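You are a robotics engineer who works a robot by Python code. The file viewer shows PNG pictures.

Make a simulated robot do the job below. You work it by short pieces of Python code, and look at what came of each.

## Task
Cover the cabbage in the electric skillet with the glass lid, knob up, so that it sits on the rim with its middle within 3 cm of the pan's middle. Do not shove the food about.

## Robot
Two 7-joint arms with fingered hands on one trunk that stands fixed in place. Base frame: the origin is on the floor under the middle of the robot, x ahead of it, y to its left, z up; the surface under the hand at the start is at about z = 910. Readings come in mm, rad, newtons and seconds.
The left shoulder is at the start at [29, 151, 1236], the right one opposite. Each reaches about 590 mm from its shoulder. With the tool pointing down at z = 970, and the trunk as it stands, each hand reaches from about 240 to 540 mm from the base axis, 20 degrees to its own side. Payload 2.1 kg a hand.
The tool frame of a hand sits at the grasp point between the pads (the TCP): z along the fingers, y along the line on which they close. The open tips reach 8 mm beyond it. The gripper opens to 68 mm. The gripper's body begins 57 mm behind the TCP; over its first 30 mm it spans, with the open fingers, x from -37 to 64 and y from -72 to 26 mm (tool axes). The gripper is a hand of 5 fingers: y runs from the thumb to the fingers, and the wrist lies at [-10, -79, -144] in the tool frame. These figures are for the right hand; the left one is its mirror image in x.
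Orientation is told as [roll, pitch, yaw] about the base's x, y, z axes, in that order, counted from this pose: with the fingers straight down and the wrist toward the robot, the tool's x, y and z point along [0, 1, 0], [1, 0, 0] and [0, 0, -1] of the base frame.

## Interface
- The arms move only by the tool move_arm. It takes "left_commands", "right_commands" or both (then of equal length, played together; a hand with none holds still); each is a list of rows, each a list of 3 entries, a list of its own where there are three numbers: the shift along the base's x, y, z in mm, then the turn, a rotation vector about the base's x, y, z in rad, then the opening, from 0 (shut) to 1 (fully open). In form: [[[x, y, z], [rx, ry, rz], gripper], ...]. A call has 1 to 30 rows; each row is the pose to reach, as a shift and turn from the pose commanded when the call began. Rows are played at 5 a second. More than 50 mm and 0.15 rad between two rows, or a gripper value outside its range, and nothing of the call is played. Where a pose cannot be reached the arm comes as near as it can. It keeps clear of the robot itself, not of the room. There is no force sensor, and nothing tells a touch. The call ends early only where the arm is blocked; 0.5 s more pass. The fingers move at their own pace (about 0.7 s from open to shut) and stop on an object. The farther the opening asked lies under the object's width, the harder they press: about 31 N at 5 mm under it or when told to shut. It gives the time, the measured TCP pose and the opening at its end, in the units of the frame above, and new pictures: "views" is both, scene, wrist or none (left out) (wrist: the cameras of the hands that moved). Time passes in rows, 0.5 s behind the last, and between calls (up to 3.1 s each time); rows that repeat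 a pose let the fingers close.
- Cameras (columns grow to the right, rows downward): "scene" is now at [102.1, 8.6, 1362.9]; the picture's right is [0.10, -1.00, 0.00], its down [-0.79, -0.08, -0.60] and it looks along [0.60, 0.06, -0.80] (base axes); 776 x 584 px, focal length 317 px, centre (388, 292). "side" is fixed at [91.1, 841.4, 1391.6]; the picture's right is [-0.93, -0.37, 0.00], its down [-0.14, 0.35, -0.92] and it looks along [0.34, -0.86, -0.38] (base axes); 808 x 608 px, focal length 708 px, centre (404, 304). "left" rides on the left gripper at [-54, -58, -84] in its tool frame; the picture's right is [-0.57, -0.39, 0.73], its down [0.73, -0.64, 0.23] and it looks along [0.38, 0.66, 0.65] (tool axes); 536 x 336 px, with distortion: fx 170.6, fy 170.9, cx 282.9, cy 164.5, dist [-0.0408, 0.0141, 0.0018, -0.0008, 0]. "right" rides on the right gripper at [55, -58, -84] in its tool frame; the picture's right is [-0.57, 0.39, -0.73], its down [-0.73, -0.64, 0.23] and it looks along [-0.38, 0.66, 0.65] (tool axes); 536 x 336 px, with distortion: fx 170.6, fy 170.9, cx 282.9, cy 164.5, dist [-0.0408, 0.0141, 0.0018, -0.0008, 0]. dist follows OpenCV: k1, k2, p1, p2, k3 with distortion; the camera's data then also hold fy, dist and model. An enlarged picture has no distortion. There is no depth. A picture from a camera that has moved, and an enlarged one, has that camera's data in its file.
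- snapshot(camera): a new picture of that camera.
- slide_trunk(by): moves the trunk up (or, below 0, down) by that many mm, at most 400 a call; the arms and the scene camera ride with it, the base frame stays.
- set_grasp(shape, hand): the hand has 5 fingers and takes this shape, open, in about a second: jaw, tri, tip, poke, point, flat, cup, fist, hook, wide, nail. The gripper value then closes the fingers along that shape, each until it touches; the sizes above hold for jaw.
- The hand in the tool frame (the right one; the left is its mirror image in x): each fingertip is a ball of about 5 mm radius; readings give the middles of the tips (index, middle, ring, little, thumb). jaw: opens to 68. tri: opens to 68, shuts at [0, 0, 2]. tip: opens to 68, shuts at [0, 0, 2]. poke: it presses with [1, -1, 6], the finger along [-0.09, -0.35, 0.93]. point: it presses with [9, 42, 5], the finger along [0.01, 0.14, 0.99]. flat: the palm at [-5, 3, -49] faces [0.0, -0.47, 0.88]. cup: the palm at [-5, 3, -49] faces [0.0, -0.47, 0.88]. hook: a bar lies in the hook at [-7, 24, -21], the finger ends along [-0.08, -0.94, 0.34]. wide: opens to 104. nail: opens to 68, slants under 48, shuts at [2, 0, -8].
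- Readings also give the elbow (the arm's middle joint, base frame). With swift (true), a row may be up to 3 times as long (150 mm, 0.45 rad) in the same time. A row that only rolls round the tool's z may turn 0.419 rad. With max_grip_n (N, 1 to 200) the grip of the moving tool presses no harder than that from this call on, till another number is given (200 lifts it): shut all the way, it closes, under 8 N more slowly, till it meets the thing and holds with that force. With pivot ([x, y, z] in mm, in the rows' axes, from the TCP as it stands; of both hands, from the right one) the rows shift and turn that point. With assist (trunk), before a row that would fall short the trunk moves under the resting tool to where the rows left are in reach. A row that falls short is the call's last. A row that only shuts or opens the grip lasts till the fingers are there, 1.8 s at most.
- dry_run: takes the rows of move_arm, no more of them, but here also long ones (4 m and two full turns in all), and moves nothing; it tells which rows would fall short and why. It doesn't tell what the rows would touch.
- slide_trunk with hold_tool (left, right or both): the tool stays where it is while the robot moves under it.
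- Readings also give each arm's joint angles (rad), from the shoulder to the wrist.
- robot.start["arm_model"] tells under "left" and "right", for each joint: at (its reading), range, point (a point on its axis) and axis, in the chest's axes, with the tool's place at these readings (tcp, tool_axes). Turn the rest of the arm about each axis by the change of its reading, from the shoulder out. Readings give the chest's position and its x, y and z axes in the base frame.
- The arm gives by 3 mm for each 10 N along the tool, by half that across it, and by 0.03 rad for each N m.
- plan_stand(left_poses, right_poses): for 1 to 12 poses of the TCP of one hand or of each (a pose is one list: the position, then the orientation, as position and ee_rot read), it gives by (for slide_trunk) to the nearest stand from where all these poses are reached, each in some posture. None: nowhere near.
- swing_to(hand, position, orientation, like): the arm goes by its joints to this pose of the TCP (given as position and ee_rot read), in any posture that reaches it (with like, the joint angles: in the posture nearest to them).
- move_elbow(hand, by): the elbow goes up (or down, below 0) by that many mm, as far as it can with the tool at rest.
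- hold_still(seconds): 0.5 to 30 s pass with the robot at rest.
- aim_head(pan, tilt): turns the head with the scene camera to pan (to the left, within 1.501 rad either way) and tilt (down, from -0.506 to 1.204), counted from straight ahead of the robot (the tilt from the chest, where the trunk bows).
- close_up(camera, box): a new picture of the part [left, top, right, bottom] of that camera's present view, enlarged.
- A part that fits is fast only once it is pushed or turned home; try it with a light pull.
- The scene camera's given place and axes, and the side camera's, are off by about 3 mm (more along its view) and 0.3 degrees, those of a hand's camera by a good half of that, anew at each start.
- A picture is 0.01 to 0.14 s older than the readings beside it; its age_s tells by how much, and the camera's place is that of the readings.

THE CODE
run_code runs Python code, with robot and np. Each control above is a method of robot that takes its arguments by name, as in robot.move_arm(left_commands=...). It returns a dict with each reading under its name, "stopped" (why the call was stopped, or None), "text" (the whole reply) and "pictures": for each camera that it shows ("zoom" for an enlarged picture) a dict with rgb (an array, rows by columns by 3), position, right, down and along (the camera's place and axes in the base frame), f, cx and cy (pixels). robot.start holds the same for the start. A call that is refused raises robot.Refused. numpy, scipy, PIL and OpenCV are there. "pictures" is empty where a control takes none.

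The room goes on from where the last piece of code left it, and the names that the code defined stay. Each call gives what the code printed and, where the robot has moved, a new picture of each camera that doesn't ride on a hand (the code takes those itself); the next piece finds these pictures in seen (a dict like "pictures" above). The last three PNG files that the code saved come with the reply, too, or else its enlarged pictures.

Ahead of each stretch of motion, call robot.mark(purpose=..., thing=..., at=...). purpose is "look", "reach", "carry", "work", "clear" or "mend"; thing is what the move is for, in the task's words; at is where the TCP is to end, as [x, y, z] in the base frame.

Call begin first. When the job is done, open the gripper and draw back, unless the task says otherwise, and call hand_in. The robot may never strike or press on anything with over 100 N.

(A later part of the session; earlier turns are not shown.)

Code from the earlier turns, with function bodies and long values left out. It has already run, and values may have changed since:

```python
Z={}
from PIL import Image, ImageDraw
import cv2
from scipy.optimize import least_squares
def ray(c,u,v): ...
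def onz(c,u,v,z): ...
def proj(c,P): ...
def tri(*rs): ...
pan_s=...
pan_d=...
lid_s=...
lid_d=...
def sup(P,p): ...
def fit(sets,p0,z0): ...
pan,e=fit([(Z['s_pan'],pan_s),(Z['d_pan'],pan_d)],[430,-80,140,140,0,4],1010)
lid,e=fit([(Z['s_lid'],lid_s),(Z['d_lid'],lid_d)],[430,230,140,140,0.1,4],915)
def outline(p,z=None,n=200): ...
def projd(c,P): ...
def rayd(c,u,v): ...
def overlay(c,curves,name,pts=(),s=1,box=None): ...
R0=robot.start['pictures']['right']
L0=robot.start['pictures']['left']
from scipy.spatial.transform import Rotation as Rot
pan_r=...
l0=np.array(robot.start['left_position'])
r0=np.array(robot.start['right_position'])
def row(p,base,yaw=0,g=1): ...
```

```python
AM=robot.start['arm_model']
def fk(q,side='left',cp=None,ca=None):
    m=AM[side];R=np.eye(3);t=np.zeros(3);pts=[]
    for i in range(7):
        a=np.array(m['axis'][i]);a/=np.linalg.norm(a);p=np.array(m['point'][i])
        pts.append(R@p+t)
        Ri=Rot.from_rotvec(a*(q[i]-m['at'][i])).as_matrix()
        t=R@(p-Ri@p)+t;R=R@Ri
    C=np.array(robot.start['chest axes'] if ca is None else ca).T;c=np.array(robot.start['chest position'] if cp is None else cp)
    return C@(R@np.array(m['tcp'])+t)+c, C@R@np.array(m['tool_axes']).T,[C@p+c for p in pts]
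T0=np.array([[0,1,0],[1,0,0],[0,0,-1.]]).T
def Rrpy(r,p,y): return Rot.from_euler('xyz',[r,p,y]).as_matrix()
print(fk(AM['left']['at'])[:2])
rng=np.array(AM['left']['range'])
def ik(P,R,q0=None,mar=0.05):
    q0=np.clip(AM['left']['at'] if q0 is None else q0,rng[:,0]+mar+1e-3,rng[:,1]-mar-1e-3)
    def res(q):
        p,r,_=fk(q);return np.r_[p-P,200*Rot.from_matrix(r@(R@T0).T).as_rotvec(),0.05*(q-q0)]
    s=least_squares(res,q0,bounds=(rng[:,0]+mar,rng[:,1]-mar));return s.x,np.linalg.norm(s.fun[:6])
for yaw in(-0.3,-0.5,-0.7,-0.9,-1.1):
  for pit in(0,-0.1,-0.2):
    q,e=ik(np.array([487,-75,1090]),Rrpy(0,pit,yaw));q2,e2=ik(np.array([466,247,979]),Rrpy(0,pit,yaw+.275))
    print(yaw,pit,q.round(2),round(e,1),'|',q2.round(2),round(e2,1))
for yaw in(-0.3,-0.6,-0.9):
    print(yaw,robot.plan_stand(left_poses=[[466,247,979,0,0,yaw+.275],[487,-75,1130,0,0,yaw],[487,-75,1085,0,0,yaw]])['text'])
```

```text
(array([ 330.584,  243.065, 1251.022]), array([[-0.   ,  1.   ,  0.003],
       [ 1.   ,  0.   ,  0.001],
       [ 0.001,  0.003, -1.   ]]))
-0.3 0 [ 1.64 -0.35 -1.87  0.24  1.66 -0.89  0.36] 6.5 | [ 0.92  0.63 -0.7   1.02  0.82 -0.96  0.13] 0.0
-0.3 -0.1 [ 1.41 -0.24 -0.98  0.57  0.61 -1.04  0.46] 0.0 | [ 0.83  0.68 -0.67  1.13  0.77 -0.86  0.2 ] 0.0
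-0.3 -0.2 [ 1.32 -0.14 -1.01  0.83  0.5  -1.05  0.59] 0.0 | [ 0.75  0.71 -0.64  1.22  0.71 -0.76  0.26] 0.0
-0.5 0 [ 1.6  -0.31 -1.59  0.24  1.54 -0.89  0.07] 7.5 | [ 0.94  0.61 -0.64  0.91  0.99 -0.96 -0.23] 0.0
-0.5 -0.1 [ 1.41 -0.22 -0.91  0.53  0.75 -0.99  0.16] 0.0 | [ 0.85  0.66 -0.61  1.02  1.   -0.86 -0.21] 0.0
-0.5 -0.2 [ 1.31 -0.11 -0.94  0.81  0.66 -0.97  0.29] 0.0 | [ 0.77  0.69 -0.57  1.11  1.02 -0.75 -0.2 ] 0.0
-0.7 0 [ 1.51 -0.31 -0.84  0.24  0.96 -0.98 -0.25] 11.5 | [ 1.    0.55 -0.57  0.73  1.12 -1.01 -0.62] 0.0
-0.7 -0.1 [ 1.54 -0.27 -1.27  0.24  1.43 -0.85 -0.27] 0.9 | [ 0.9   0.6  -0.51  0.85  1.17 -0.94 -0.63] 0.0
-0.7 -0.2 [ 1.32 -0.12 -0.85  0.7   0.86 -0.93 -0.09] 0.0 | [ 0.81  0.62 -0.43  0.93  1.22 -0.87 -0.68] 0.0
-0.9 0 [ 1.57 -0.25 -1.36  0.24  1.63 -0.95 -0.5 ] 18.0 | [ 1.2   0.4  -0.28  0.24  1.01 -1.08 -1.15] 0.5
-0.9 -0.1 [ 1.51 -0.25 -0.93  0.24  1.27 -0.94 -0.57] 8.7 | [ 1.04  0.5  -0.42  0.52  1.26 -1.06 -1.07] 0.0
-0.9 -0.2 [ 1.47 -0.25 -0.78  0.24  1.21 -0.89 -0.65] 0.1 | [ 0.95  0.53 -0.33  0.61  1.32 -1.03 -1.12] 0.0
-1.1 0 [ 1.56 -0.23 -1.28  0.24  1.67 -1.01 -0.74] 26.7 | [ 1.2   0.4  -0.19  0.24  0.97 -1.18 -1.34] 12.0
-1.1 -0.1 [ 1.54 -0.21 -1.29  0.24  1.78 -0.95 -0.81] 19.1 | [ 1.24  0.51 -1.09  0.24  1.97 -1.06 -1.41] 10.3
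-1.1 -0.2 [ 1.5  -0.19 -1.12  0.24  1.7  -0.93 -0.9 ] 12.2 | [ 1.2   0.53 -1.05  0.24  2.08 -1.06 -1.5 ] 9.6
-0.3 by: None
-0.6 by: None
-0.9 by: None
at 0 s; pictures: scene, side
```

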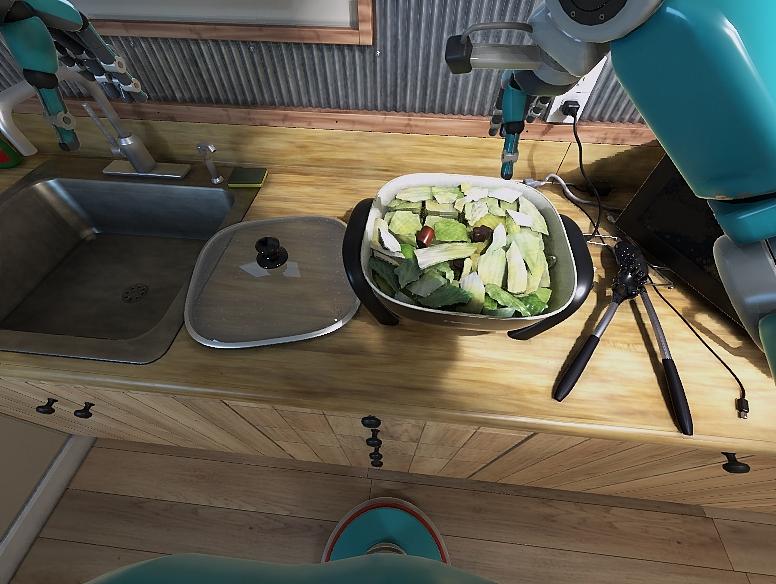

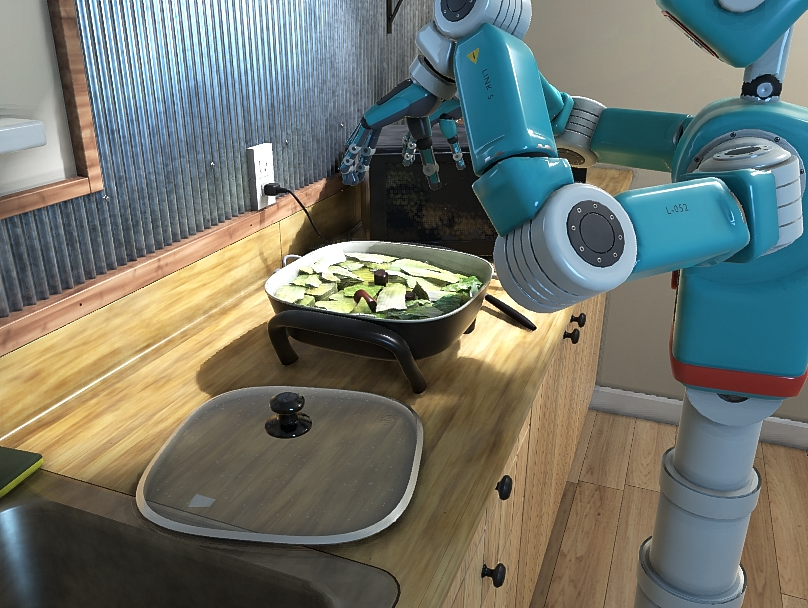

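```python
cmd={'left':[l0.copy(),Rrpy(*robot.start['left_ee_rot'])],'right':[r0.copy(),Rrpy(*robot.start['right_ee_rot'])]}
def rows(side,poses):
    p0,Ra=cmd[side]
    return [[list(map(float,np.array(p)-p0)),list(map(float,Rot.from_matrix(R@Ra.T).as_rotvec())),float(g)] for p,R,g in poses]
for y0,ro,pit in[(-0.05,0,-0.12),(-0.05,0,-0.15),(-0.05,0,-0.18),(-0.05,-0.08,-0.13),(-0.15,0,-0.15),(0.05,-0.1,-0.13)]:
    f=lambda dy:Rrpy(ro,pit,y0+dy)
    ps=[((460,246,1035),f(0),1),((466,246,979),f(0),1),((466,295,1010),f(-.05),1),((470,295,1130),f(-.15),1),((487,-75,1130),f(-.275),1),((487,-75,1085),f(-.275),1),((495,-83,1100),f(-.275),1),((501,-89,1100),f(-.275),1)]
    r=robot.dry_run(left_commands=rows('left',ps),right_commands=rows('right',[((375,-280,1210),np.eye(3),1)]*len(ps)));print(y0,ro,pit,r['text'].split('\n')[0][:200])
```

```text
-0.05 0 -0.12 left hand would fall short: row 8 (row 8: the arm is stretched; short by 8.0 mm and 0.0 rad; no clear posture reaches the last pose from here; it does with the tool turned by [-0.175, -0.489, 0.0] rad
-0.05 0 -0.15 left hand would fall short: row 8 (row 8: the arm is stretched; short by 5.0 mm and 0.0 rad; no clear posture reaches the last pose from here; it does with the tool turned by [-0.175, -0.489, 0.0] rad
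-0.05 0 -0.18 every row is in reach
-0.05 -0.08 -0.13 left hand would fall short: row 8 (row 8: the arm is stretched; short by 6.0 mm and 0.0 rad; no clear posture reaches the last pose from here; it does with the tool turned by [-0.175, -0.489, 0.035] r
-0.15 0 -0.15 left hand would fall short: row 8 (row 8: the arm is stretched; short by 4.0 mm and 0.0 rad; no clear posture reaches the last pose from here; it does with the tool turned by [-0.209, -0.471, 0.0] rad
0.05 -0.1 -0.13 left hand would fall short: row 8 (row 8: the arm is stretched; short by 5.0 mm and 0.0 rad; no clear posture reaches the last pose from here; it does with the tool turned by [-0.122, -0.506, 0.052] r
at 0 s; pictures: scene, side
```

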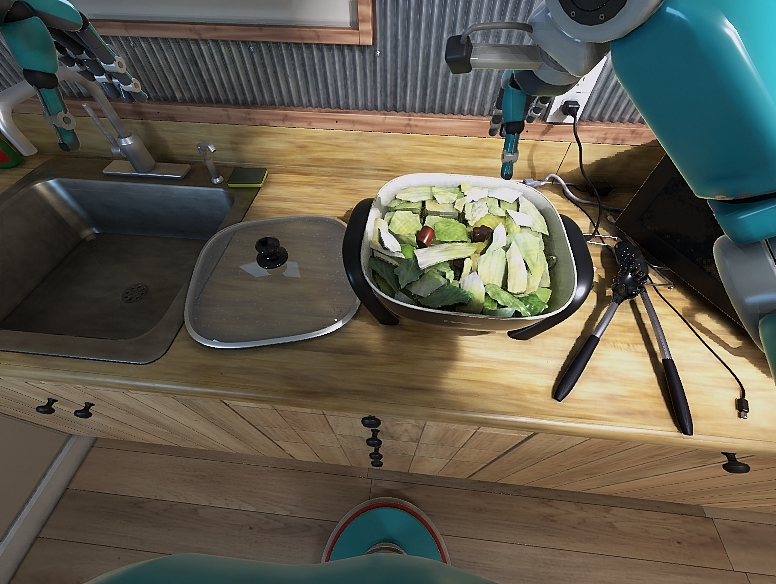

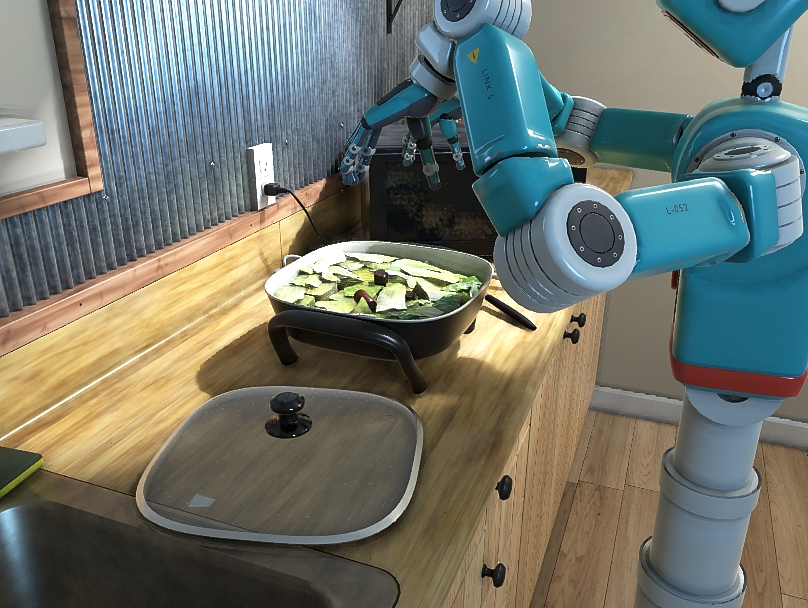

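```python
from scipy.spatial.transform import Slerp
from scipy.interpolate import CubicSpline
def ease(n):
    t=np.arange(1,n+1)/n; return 0.5*(1-np.cos(np.pi*t))
def line(side,P,R,g,n):
    p0,Ra=cmd[side];rv=Rot.from_matrix(R@Ra.T).as_rotvec()
    return [(p0+(np.array(P)-p0)*s,Rot.from_rotvec(rv*s).as_matrix()@Ra,g) for s in ease(n)]
def go(left=None,right=None,**kw):
    a={}
    if left: a['left_commands']=rows('left',left)
    if right: a['right_commands']=rows('right',right)
    r=robot.move_arm(**a,**kw)
    if left: cmd['left']=[np.array(left[-1][0],float),left[-1][1]]
    if right: cmd['right']=[np.array(right[-1][0],float),right[-1][1]]
    print(r['text']);return r
Y0=-0.08;PIT=-0.14
RG=Rrpy(0,PIT,Y0)
robot.mark(purpose='reach',thing='knob of the glass lid',at=[466,246,978])
r1=go(line('left',(462,246,1022),RG,1,9),line('right',(375,-280,1210),np.eye(3),1,9),views='both')
Z['k1']=robot.close_up(camera='left',box=[200,90,420,260])['pictures']['zoom']
Z['k1s']=robot.close_up(camera='scene',box=[200,180,340,300])['pictures']['zoom']
Z['k1d']=robot.close_up(camera='side',box=[205,300,385,460])['pictures']['zoom']
```

```text
clock: 3.0
left_position: [461.6, 245.1, 1021.8]
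left_ee_rot: [0.009, -0.143, -0.078]
left_opening: 67.7
left_shape: jaw
left_fingertips: [[-4.5, 37.5, 1.7], [6.4, 39.2, 3.5], [17.8, 38.5, -0.1], [27.9, 37.2, -12.9], [0.3, -39.8, 0.3]]
left_joint angles: [0.85, 0.815, -0.689, 1.367, 0.838, -0.941, 0.257]
left_elbow: [157.6, 298.9, 1138.5]
right_position: [372.7, -280.7, 1209.8]
right_ee_rot: [-0.003, 0.002, 0.001]
right_opening: 67.7
right_shape: jaw
right_fingertips: [[4.0, 37.6, 2.7], [-6.8, 39.3, 2.9], [-18.5, 39.2, -0.2], [-28.6, 38.0, -12.6], [0.0, -39.7, 1.1]]
right_joint angles: [1.365, 1.138, -0.677, 1.689, 1.244, -1.655, 0.377]
right_elbow: [135.3, -342.7, 1231.6]
left joints allow a turn about the tool's z of: [0.873, -1.745]
right joints allow a turn about the tool's z of: [2.269, -1.396]
trunk travel left (down, up): [-475.0, 429.0]
chest position: [13.8, -0.2, 1236.8]
chest axes: [[0.9991, 0.0, -0.0429], [0.0, 1.0, 0.0003], [0.0429, -0.0003, 0.9991]]
head pan, tilt: [0.098, 0.918]
at 3 s; pictures: scene, side, 027_zoom.png, 028_zoom.png, 029_zoom.png
```

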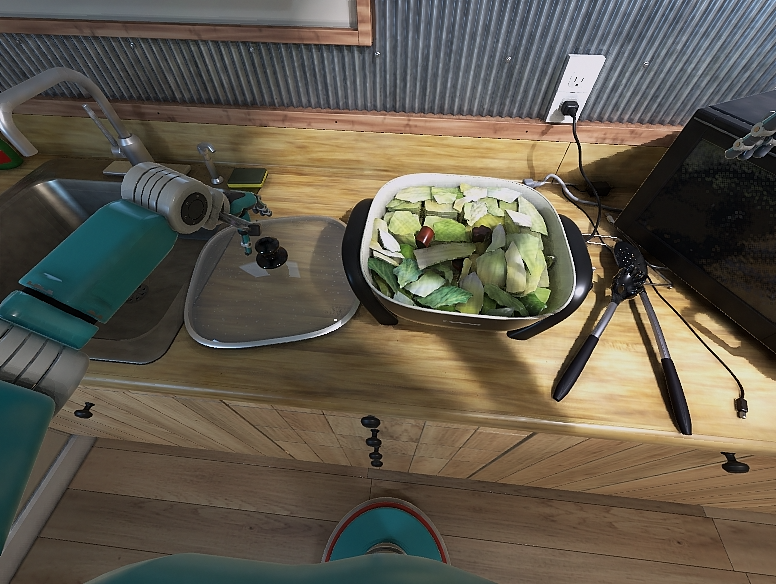

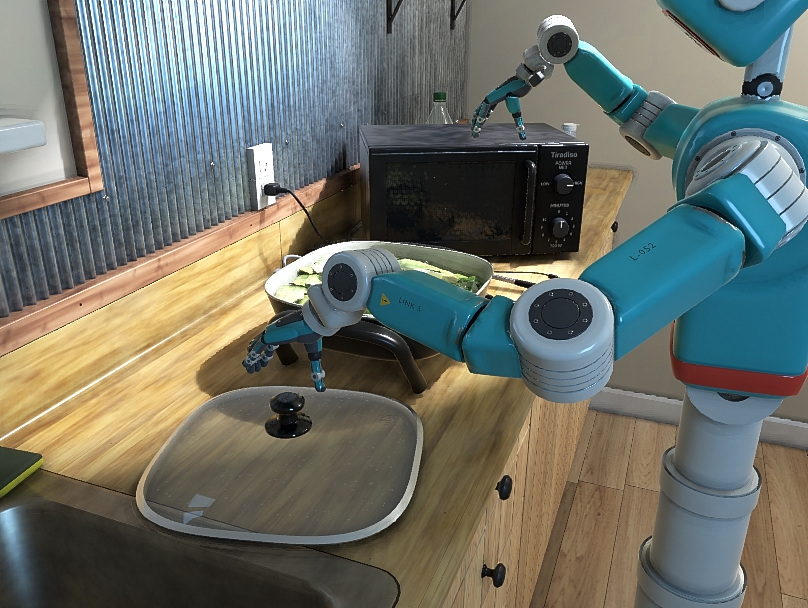

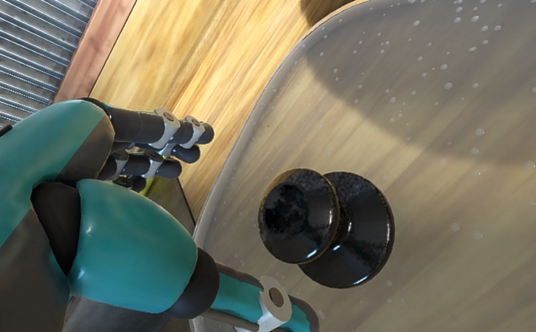

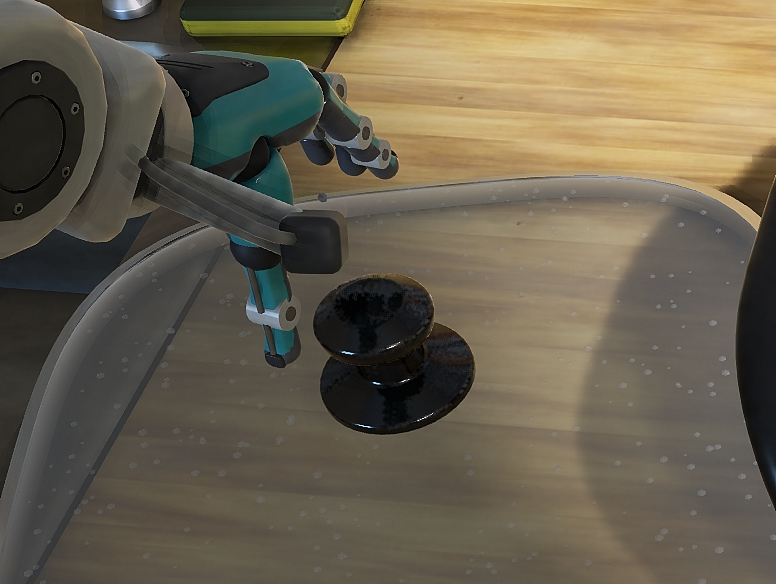

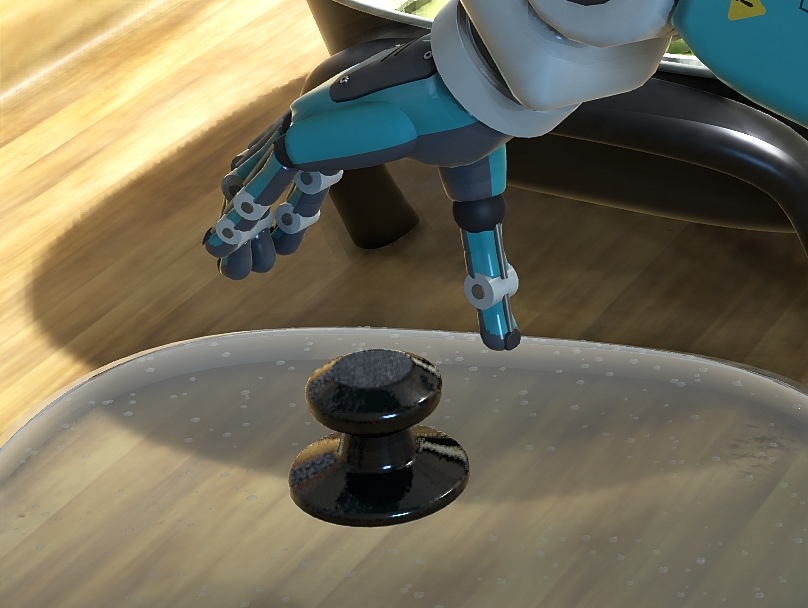

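```python
def tips(r,side='left'):
    R=Rrpy(*r[side+'_ee_rot'])@T0
    return np.array(r[side+'_position'])+np.array(r[side+'_fingertips'])@R.T
def circ(c,r,n=60):
    t=np.linspace(0,2*np.pi,n);return np.c_[c[0]+r*np.cos(t),c[1]+r*np.sin(t),np.full(n,c[2])]
print(tips(r1))
print('head, wrist+side',tri(ray(Z['k1'],299,216),ray(Z['d_knob'],385,228)))
print('head, wrist+scene',tri(ray(Z['k1'],299,216),ray(Z['k1s'],374,319)))
print('base',tri(ray(Z['k1'],343,230),ray(Z['d_knob'],394,367),ray(Z['s_knob'],371,306)))
K=[(circ((466,247.7,986),20),'red'),(circ((466,247.7,957),26.6),'yellow')]
overlay(Z['k1'],K,'a.png',pts=tips(r1),s=2)
overlay(Z['k1s'],K,'b.png',pts=tips(r1))
overlay(Z['k1d'],K,'c.png',pts=tips(r1))
```

```text
[[ 498.502  237.718 1025.422]
 [ 501.272  248.45  1023.979]
 [ 500.941  259.878 1027.544]
 [ 498.605  270.075 1040.118]
 [ 422.392  248.468 1015.834]]
head, wrist+side (array([468.137, 244.282, 984.332]), [np.float64(1.3739171867897484), np.float64(1.373917186789786)])
head, wrist+scene (array([459.065, 241.51 , 992.955]), [np.float64(1.921468678351038), np.float64(1.9214686783509152)])
base (array([465.925, 245.713, 955.947]), [np.float64(3.5209204188032373), np.float64(2.7051224413850266), np.float64(2.4712523540843083)])
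at 3 s; pictures: a.png, b.png, c.png
```

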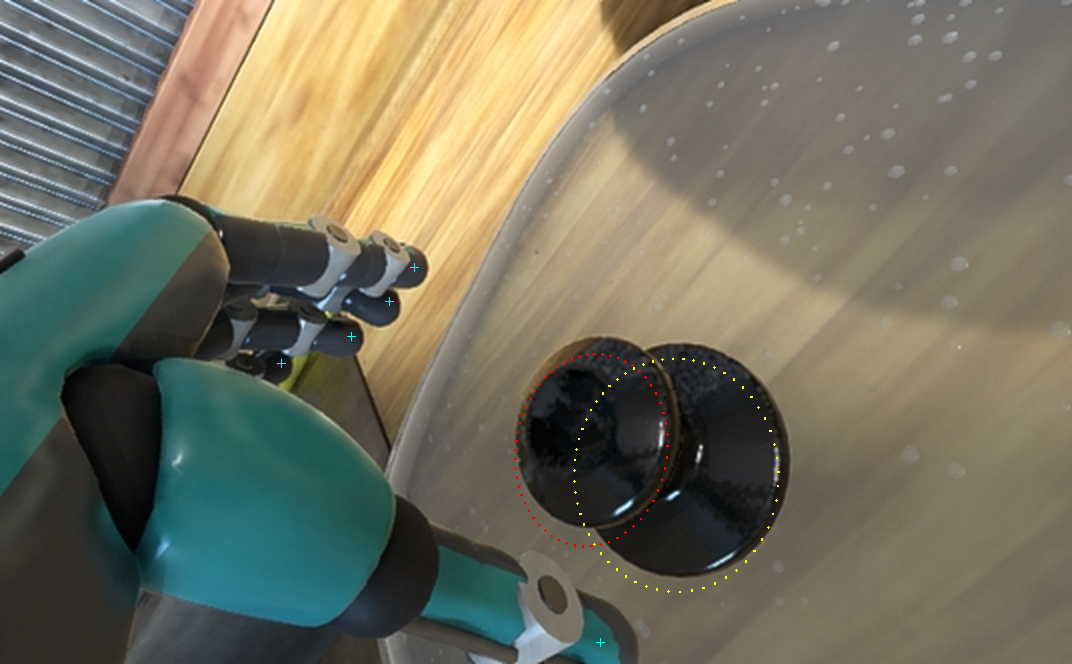

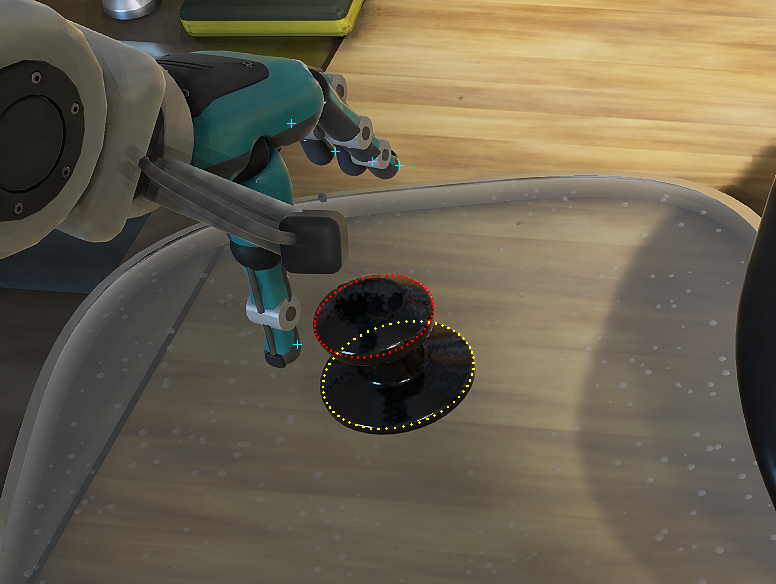

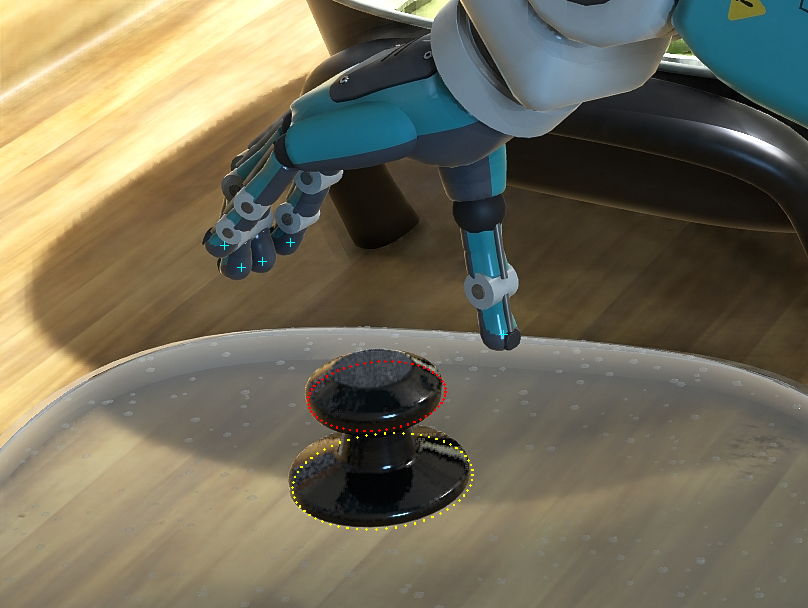

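```python
G=np.array([468.3,243.3,976.5])
robot.mark(purpose='reach',thing='knob of the glass lid',at=G.tolist())
ps=line('left',G,RG,1,4)
ps=[(p,R,g) for (p,R,_),g in zip(ps,[1,0.95,0.9,0.85])]+[(G,RG,0)]
r2=go(ps,views='both')
Z['k2']=robot.close_up(camera='left',box=[180,90,400,260])['pictures']['zoom']
Z['k2s']=robot.close_up(camera='scene',box=[200,180,340,300])['pictures']['zoom']
Z['k2d']=robot.close_up(camera='side',box=[215,335,365,455])['pictures']['zoom']
print(tips(r2))
```

```text
clock: 6.0
left_position: [468.7, 243.9, 972.0]
left_ee_rot: [0.009, -0.141, -0.08]
left_opening: 23.3
left_shape: jaw
left_fingertips: [[-5.0, 18.1, 1.7], [8.9, 14.3, 1.7], [17.5, 13.6, 0.0], [28.8, 14.0, -8.1], [-1.2, -8.9, -0.9]]
left_joint angles: [0.801, 0.721, -0.714, 1.187, 0.808, -0.78, 0.19]
left_elbow: [163.2, 281.6, 1123.2]
right_position: [372.1, -279.2, 1209.8]
right_ee_rot: [-0.003, 0.003, 0.001]
right_opening: 67.7
right_shape: jaw
right_fingertips: [[4.0, 37.6, 2.7], [-6.8, 39.3, 2.9], [-18.5, 39.2, -0.2], [-28.6, 38.0, -12.6], [0.0, -39.7, 1.1]]
right_joint angles: [1.365, 1.14, -0.677, 1.693, 1.246, -1.656, 0.379]
right_elbow: [136.4, -343.6, 1231.6]
left joints allow a turn about the tool's z of: [0.698, -1.571]
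trunk travel left (down, up): [-475.0, 429.0]
chest position: [15.1, 0.4, 1237.1]
chest axes: [[0.999, 0.0, -0.0443], [0.0, 1.0, -0.0004], [0.0443, 0.0004, 0.999]]
head pan, tilt: [0.098, 0.918]
[[486.409 237.48  972.816]
 [483.752 251.637 972.406]
 [483.498 260.269 974.067]
 [483.641 271.52  982.243]
 [459.695 243.41  971.63 ]]
at 6 s; pictures: scene, side, 032_zoom.png, 033_zoom.png, 034_zoom.png
```

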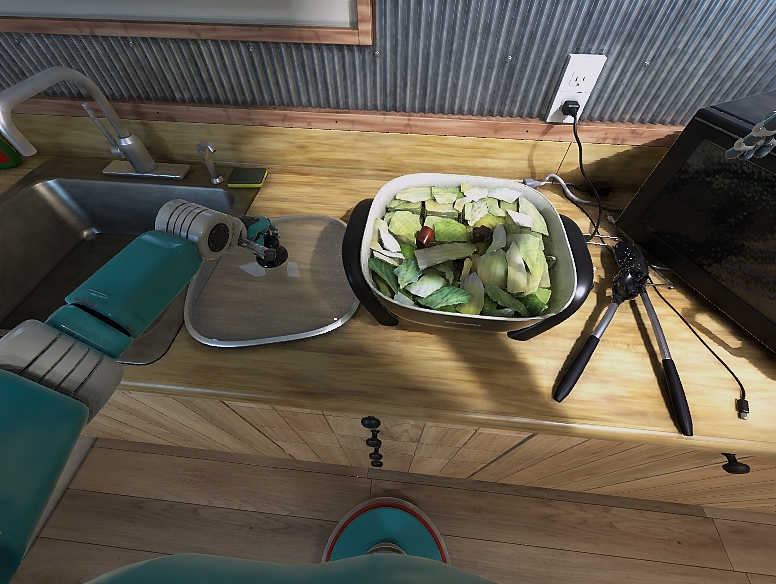

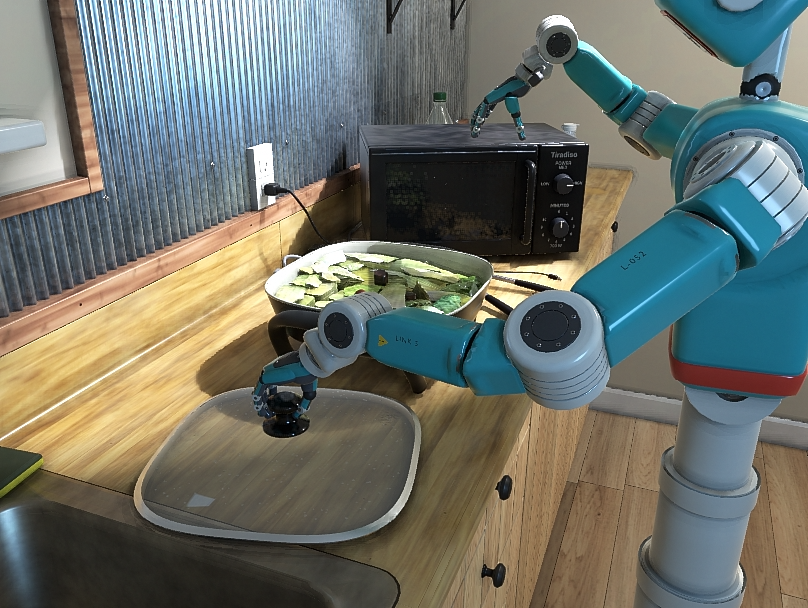

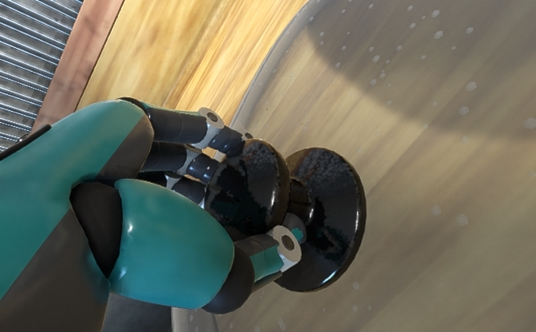

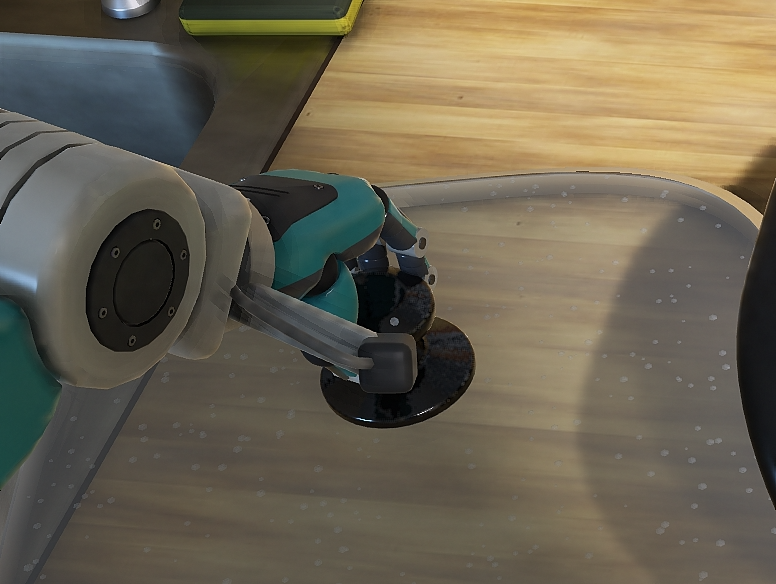

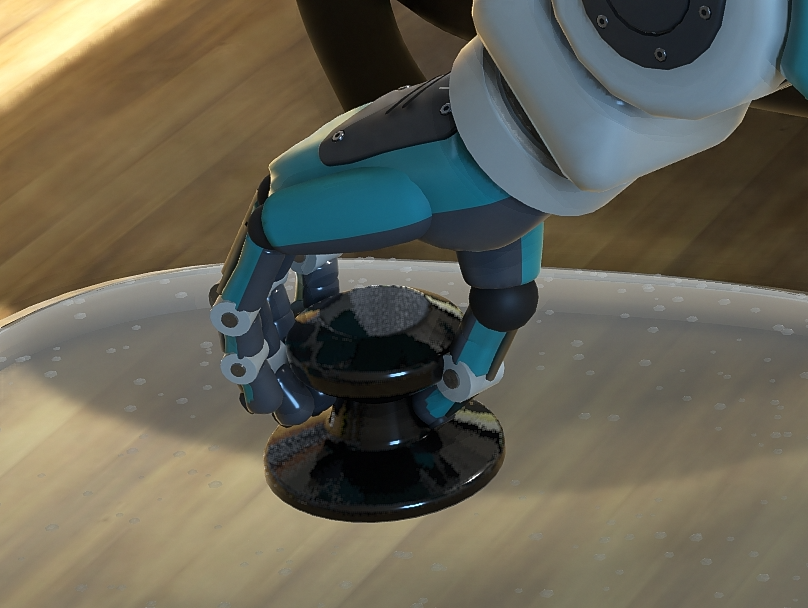

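```python
def spline(way,n,g=0):
    # way: list of (pos, yaw); first is the present command
    P=np.array([np.r_[w[0],w[1]] for w in way],float)
    s=np.r_[0,np.cumsum(np.linalg.norm(np.diff(P[:,:3],axis=0),axis=1))];s/=s[-1]
    from scipy.interpolate import PchipInterpolator
    Q=PchipInterpolator(s,P)(ease(n))
    return [(q[:3],Rrpy(0,PIT,q[3]),g) for q in Q]
ps=spline([(G,Y0),((468.5,248,995),Y0),((469,283,1013),Y0-.03),((470,295,1050),Y0-.09),((471,292,1100),Y0-.14),((473,275,1135),Y0-.17)],12)
for p,R,g in ps: print(p)
robot.mark(purpose='carry',thing='glass lid',at=[473,275,1135])
r3=go(ps,views='both')
print(tips(r3))
Z['c3s']=robot.close_up(camera='scene',box=[30,70,370,330])['pictures']['zoom']
Z['c3d']=robot.close_up(camera='side',box=[90,170,460,450])['pictures']['zoom']
Z['c3l']=robot.close_up(camera='left',box=[180,90,400,260])['pictures']['zoom']
```

```text
[468.331 243.568 980.088]
[468.427 245.734 989.759]
[468.592 253.176 999.52 ]
[ 468.821  273.653 1007.129]
[ 469.231  287.77  1021.198]
[ 469.9    294.801 1045.85 ]
[ 470.373  294.47  1070.016]
[ 470.799  292.785 1092.646]
[ 471.439  289.19  1110.84 ]
[ 472.22   282.289 1124.156]
[ 472.795  276.905 1132.274]
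[ 473.  275. 1135.]
clock: 9.5
left_position: [470.6, 274.8, 1135.5]
left_ee_rot: [-0.001, -0.144, -0.245]
left_opening: 19.9
left_shape: jaw
left_fingertips: [[-2.5, 16.3, 1.2], [8.9, 14.3, 1.7], [18.6, 8.9, -1.1], [28.0, 12.1, -7.9], [-0.2, -9.8, 0.4]]
left_joint angles: [1.21, 0.838, -0.628, 1.185, 1.148, -1.234, -0.143]
left_elbow: [182.8, 302.4, 1193.7]
right_position: [372.6, -279.1, 1210.9]
right_ee_rot: [-0.003, 0.002, 0.001]
right_opening: 67.7
right_shape: jaw
right_fingertips: [[4.0, 37.6, 2.7], [-6.8, 39.3, 2.9], [-18.5, 39.2, -0.2], [-28.6, 38.0, -12.6], [0.0, -39.7, 1.1]]
right_joint angles: [1.363, 1.143, -0.675, 1.696, 1.248, -1.656, 0.38]
right_elbow: [135.5, -339.5, 1233.0]
left joints allow a turn about the tool's z of: [0.524, -1.92]
trunk travel left (down, up): [-475.0, 429.0]
chest position: [15.0, 0.6, 1237.2]
chest axes: [[0.999, 0.0, -0.0442], [0.0, 1.0, -0.0006], [0.0442, 0.0006, 0.999]]
head pan, tilt: [0.098, 0.918]
[[ 485.81   268.419 1136.654]
 [ 486.726  279.94  1135.861]
 [ 483.506  290.747 1137.847]
 [ 487.915  299.341 1145.027]
 [ 461.198  276.944 1133.698]]
at 10 s; pictures: scene, side, 037_zoom.png, 038_zoom.png, 039_zoom.png
```

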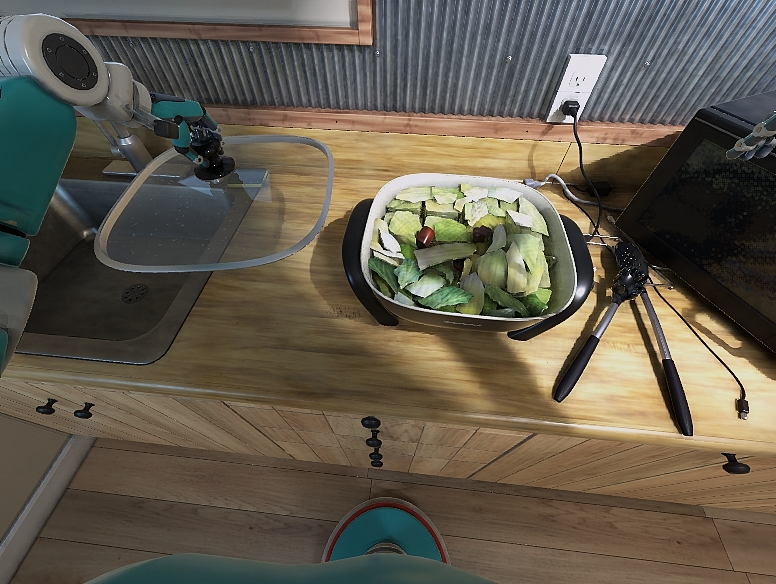

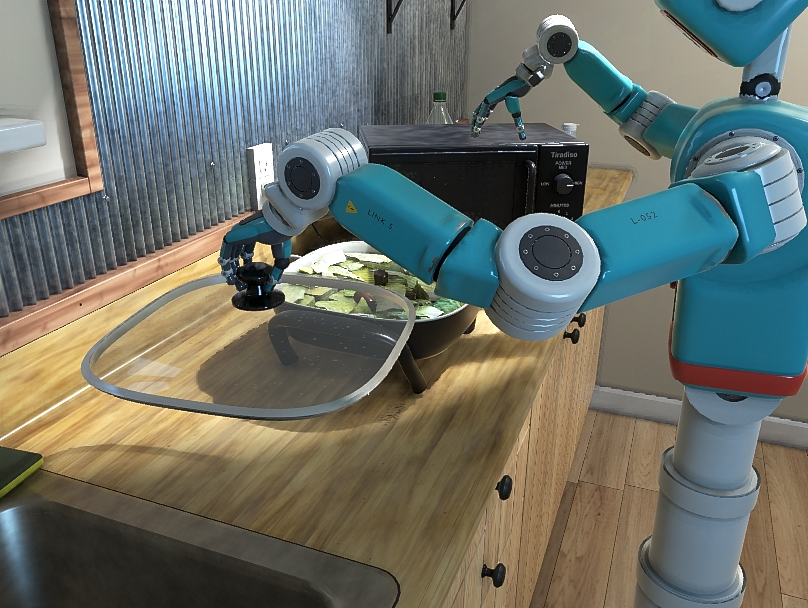

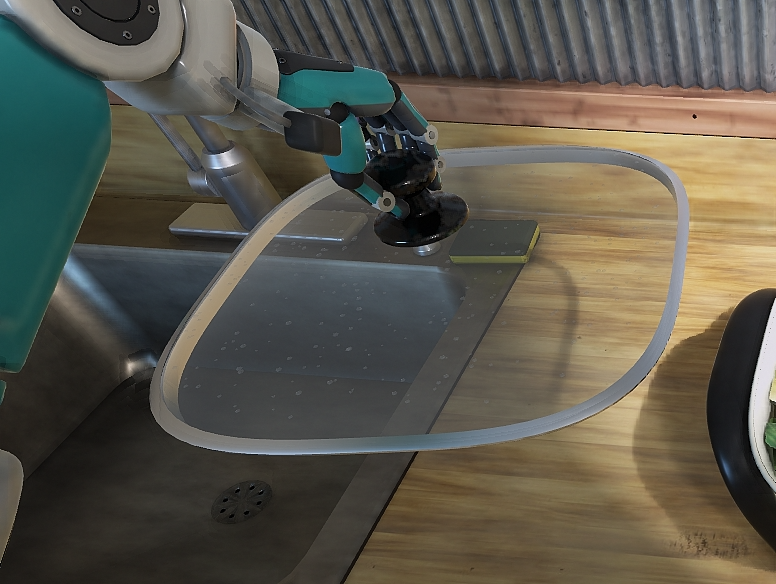

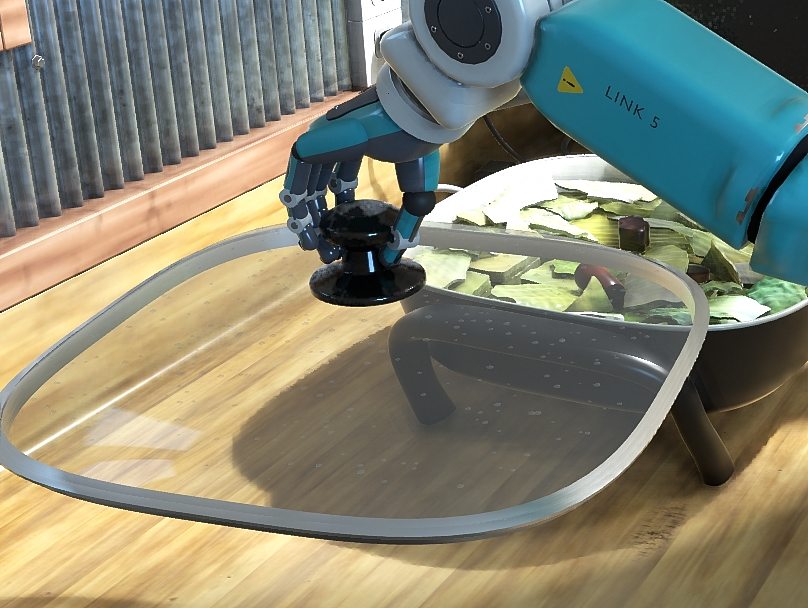

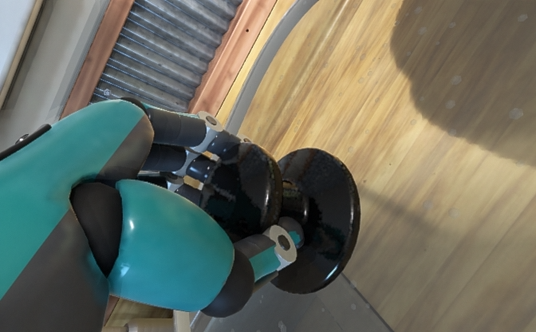

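```python
KT=np.array([467.7,244.2,984.5])
def off(c,u,v):
    o,d=ray(c,u,v);w=KT-o;return w-d*(w@d)
OS=off(Z['s_knob'],339,229);OD=off(Z['d_knob'],385,228);print(OS,OD)
def cal(c,o): 
    c=dict(c);c['position']=np.array(c['position'])+o;return c
pan2,e=fit([(cal(Z['s_pan'],OS),pan_s),(cal(Z['d_pan'],OD),pan_d)],pan[:6],1025);print('pan',pan2,e)
lid2,e=fit([(cal(Z['s_lid'],OS),lid_s),(cal(Z['d_lid'],OD),lid_d)],lid[:6],920);print('lid',lid2,e)
def lidres(p,sets,shape):
    R=Rrpy(*p[3:6]);out=[]
    for c,pts in sets:
        Q=[]
        for u,v in pts:
            o,d=rayd(c,u,v);o=R.T@(o-p[:3]);d=R.T@d;Q.append(o-d*o[2]/d[2])
        out.append(sup(np.array(Q),[0,0,shape[0],shape[1],0,shape[2]]))
    return np.concatenate(out)
SH=(lid2[2],lid2[3],lid2[5])
def lid3(p,sh=None,dz=0):
    sh=sh or SH
    return outline([0,0,sh[0],sh[1],0,sh[2],dz])@Rrpy(*p[3:6]).T+p[:3]
s3=[(450,149),(500,146),(560,145),(610,148),(650,157),(678,175),(689,205),(688,250),(681,300),(668,345),(645,381),(605,410),(550,431),(480,444),(400,451),(320,455),(250,454),(200,447),(166,431),(150,400),(155,368),(175,330),(205,286),(240,242),(275,208),(310,185)]
d3=[(280,224),(240,234),(195,252),(140,285),(90,320),(45,355),(10,388),(10,468),(50,489),(120,510),(200,526),(290,538),(380,543),(460,541),(530,527),(590,498),(635,457),(668,411),(695,362),(709,320),(702,290),(675,269),(630,251),(570,238),(500,228),(440,223)]
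sets=[(cal(Z['c3s'],OS),s3),(cal(Z['c3d'],OD),d3)]
f=least_squares(lidres,[472,275,1080,0,0,0.08],args=(sets,SH));print(f.x,np.std(f.fun));LP3=f.x
for s in sets:
    g=least_squares(lidres,LP3,args=([s],SH));print(g.x,np.std(g.fun))
kn=lambda p,h:p[:3]+Rrpy(*p[3:6])@np.array([0,0,h])
def kc(p): 
    R=Rrpy(*p[3:6]);return [(circ((0,0,984.5-lid2[6]),20)@R.T+p[:3],'yellow'),(circ((0,0,955.5-lid2[6]),26.6)@R.T+p[:3],'yellow')]
overlay(sets[0][0],[(lid3(LP3),'red')]+kc(LP3),'a.png');overlay(sets[1][0],[(lid3(LP3),'red')]+kc(LP3),'b.png')
overlay(r3['pictures']['left'],[(lid3(LP3),'red'),(outline(pan2),'blue')]+kc(LP3),'c.png',s=2)
```

```text
[ 2.283 -3.972 -0.323] [-1.424 -0.379 -0.768]
pan [ 488.819  -78.923  156.58   156.74    -0.032    3.268 1024.211] 1.2649737689285425
lid [467.012 244.95  151.677 151.714   0.247   3.369 919.865] 1.3034319255119755
[ 472.348  275.499 1086.522   -0.04    -0.017    0.125] 2.6782907897709323
[ 471.522  271.735 1088.838   -0.027   -0.014    0.127] 1.1165637875779835
[ 478.349  266.571 1080.762   -0.059   -0.015    0.109] 1.2466261827060698
at 10 s; pictures: a.png, b.png, c.png
```

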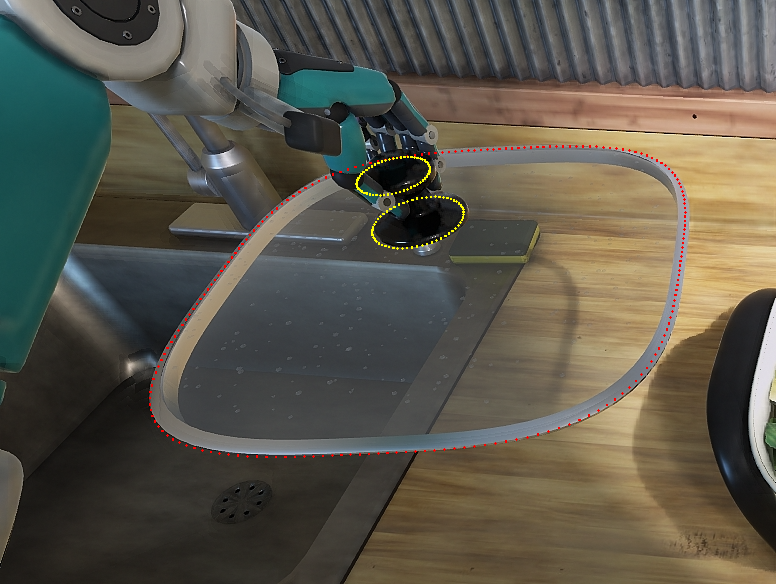

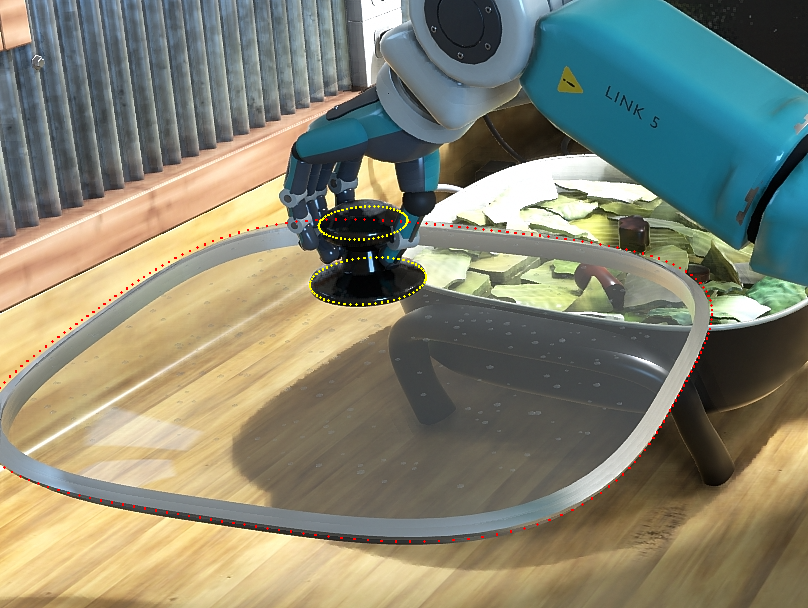

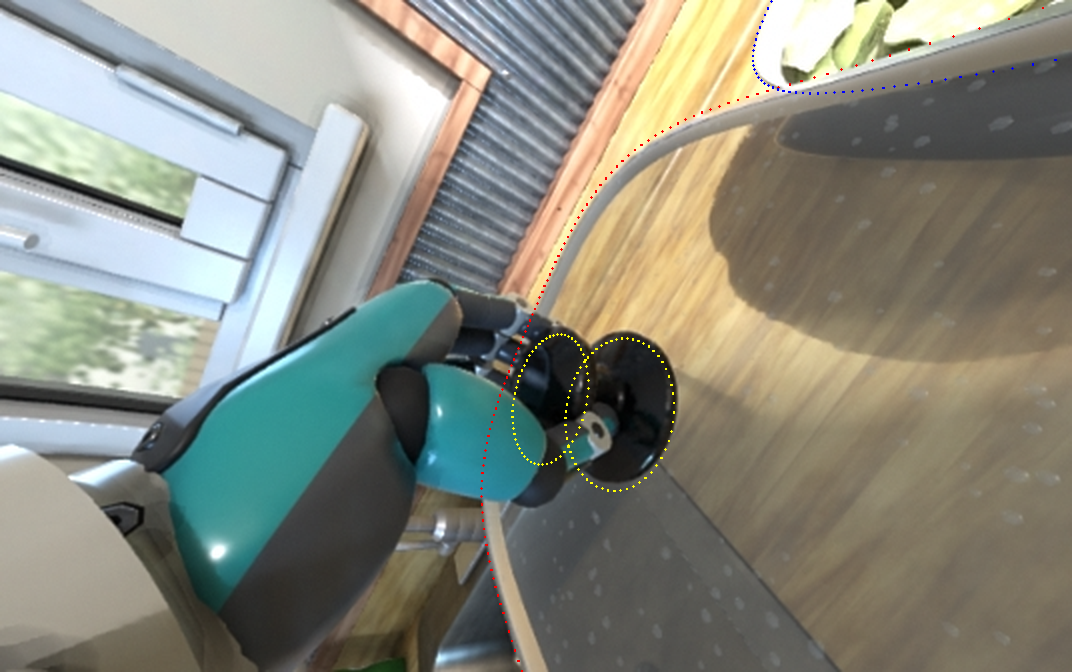

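```python
sp,dp=cal(Z['s_pan'],OS),cal(Z['d_pan'],OD)
print('food tops',tri(ray(sp,421,223),ray(dp,391,184)),tri(ray(sp,272,213),ray(dp,328,238)))
Rl=Rrpy(-0.035,-0.015,0.12);Rt=Rrpy(0,0,-0.03)
RH=Rt@Rl.T@cmd['left'][1];print(Rot.from_matrix(RH).as_euler('xyz'))
def path(way,R1,n,g=0):
    from scipy.interpolate import PchipInterpolator
    p0,Ra=cmd['left'];P=np.array([p0]+list(way),float)
    s=np.r_[0,np.cumsum(np.linalg.norm(np.diff(P,axis=0),axis=1))];s/=s[-1]
    rv=Rot.from_matrix(R1@Ra.T).as_rotvec();f=PchipInterpolator(s,P)
    return [(f(t),Rot.from_rotvec(rv*t).as_matrix()@Ra,g) for t in ease(n)]
H=np.array([487,-76,1103])
ps=path([(479,120,1137),(484,-20,1130),(486.5,-65,1117),H],RH,15)
d=robot.dry_run(left_commands=rows('left',ps+[(H+[3,-3,-30],RH,0)]));print(d['text'])
if d['text'].startswith('every row'):
    robot.mark(purpose='carry',thing='glass lid',at=[487,-76,1078])
    r4=go(ps,views='both')
    Z['c4s']=robot.close_up(camera='scene',box=[330,130,610,360])['pictures']['zoom']
    Z['c4d']=robot.close_up(camera='side',box=[250,165,520,370])['pictures']['zoom']
    Image.fromarray(Z['c4s']['rgb']).save('a.png');Image.fromarray(Z['c4d']['rgb']).save('b.png')
    overlay(r4['pictures']['left'],[(outline(pan2),'blue')],'c.png',s=2)
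```

```text
food tops (array([ 504.158, -107.71 , 1017.129]), [np.float64(0.33718980908299806), np.float64(0.33718980908306656)]) (array([ 500.438,  -21.385, 1019.503]), [np.float64(0.3747858393617605), np.float64(0.37478583936166165)])
[ 0.027 -0.113 -0.403]
every row is in reach
left fingertips at the last pose, as now bent (base frame): [[501.0, -89.0, 1074.0], [504.0, -77.0, 1073.0], [503.0, -66.0, 1076.0], [508.0, -58.0, 1083.0], [478.0, -76.0, 1072.0]]
clock: 13.6
left_position: [486.3, -80.5, 1102.3]
left_ee_rot: [0.029, -0.114, -0.403]
left_opening: 20.0
left_shape: jaw
left_fingertips: [[-2.8, 14.6, 0.7], [9.7, 12.5, 1.3], [18.6, 8.9, -1.1], [28.0, 12.1, -7.9], [-0.2, -9.8, 0.4]]
left_joint angles: [1.473, -0.133, -1.185, 0.763, 0.815, -1.061, 0.49]
left_elbow: [241.0, 100.9, 1217.1]
right_position: [371.5, -281.7, 1208.9]
right_ee_rot: [-0.001, 0.002, 0.001]
right_opening: 67.7
right_shape: jaw
right_fingertips: [[4.0, 37.6, 2.7], [-6.8, 39.3, 2.9], [-18.5, 39.2, -0.2], [-28.6, 38.0, -12.6], [0.0, -39.7, 1.1]]
right_joint angles: [1.389, 1.143, -0.695, 1.698, 1.255, -1.662, 0.387]
right_elbow: [137.9, -342.5, 1232.5]
left joints allow a turn about the tool's z of: [0.349, -0.524]
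trunk travel left (down, up): [-475.0, 429.0]
chest position: [15.5, -2.3, 1234.9]
chest axes: [[0.999, 0.0001, -0.0454], [0.0, 1.0, 0.0023], [0.0454, -0.0023, 0.999]]
head pan, tilt: [0.098, 0.918]
at 14 s; pictures: scene, side, a.png, b.png, c.png
```

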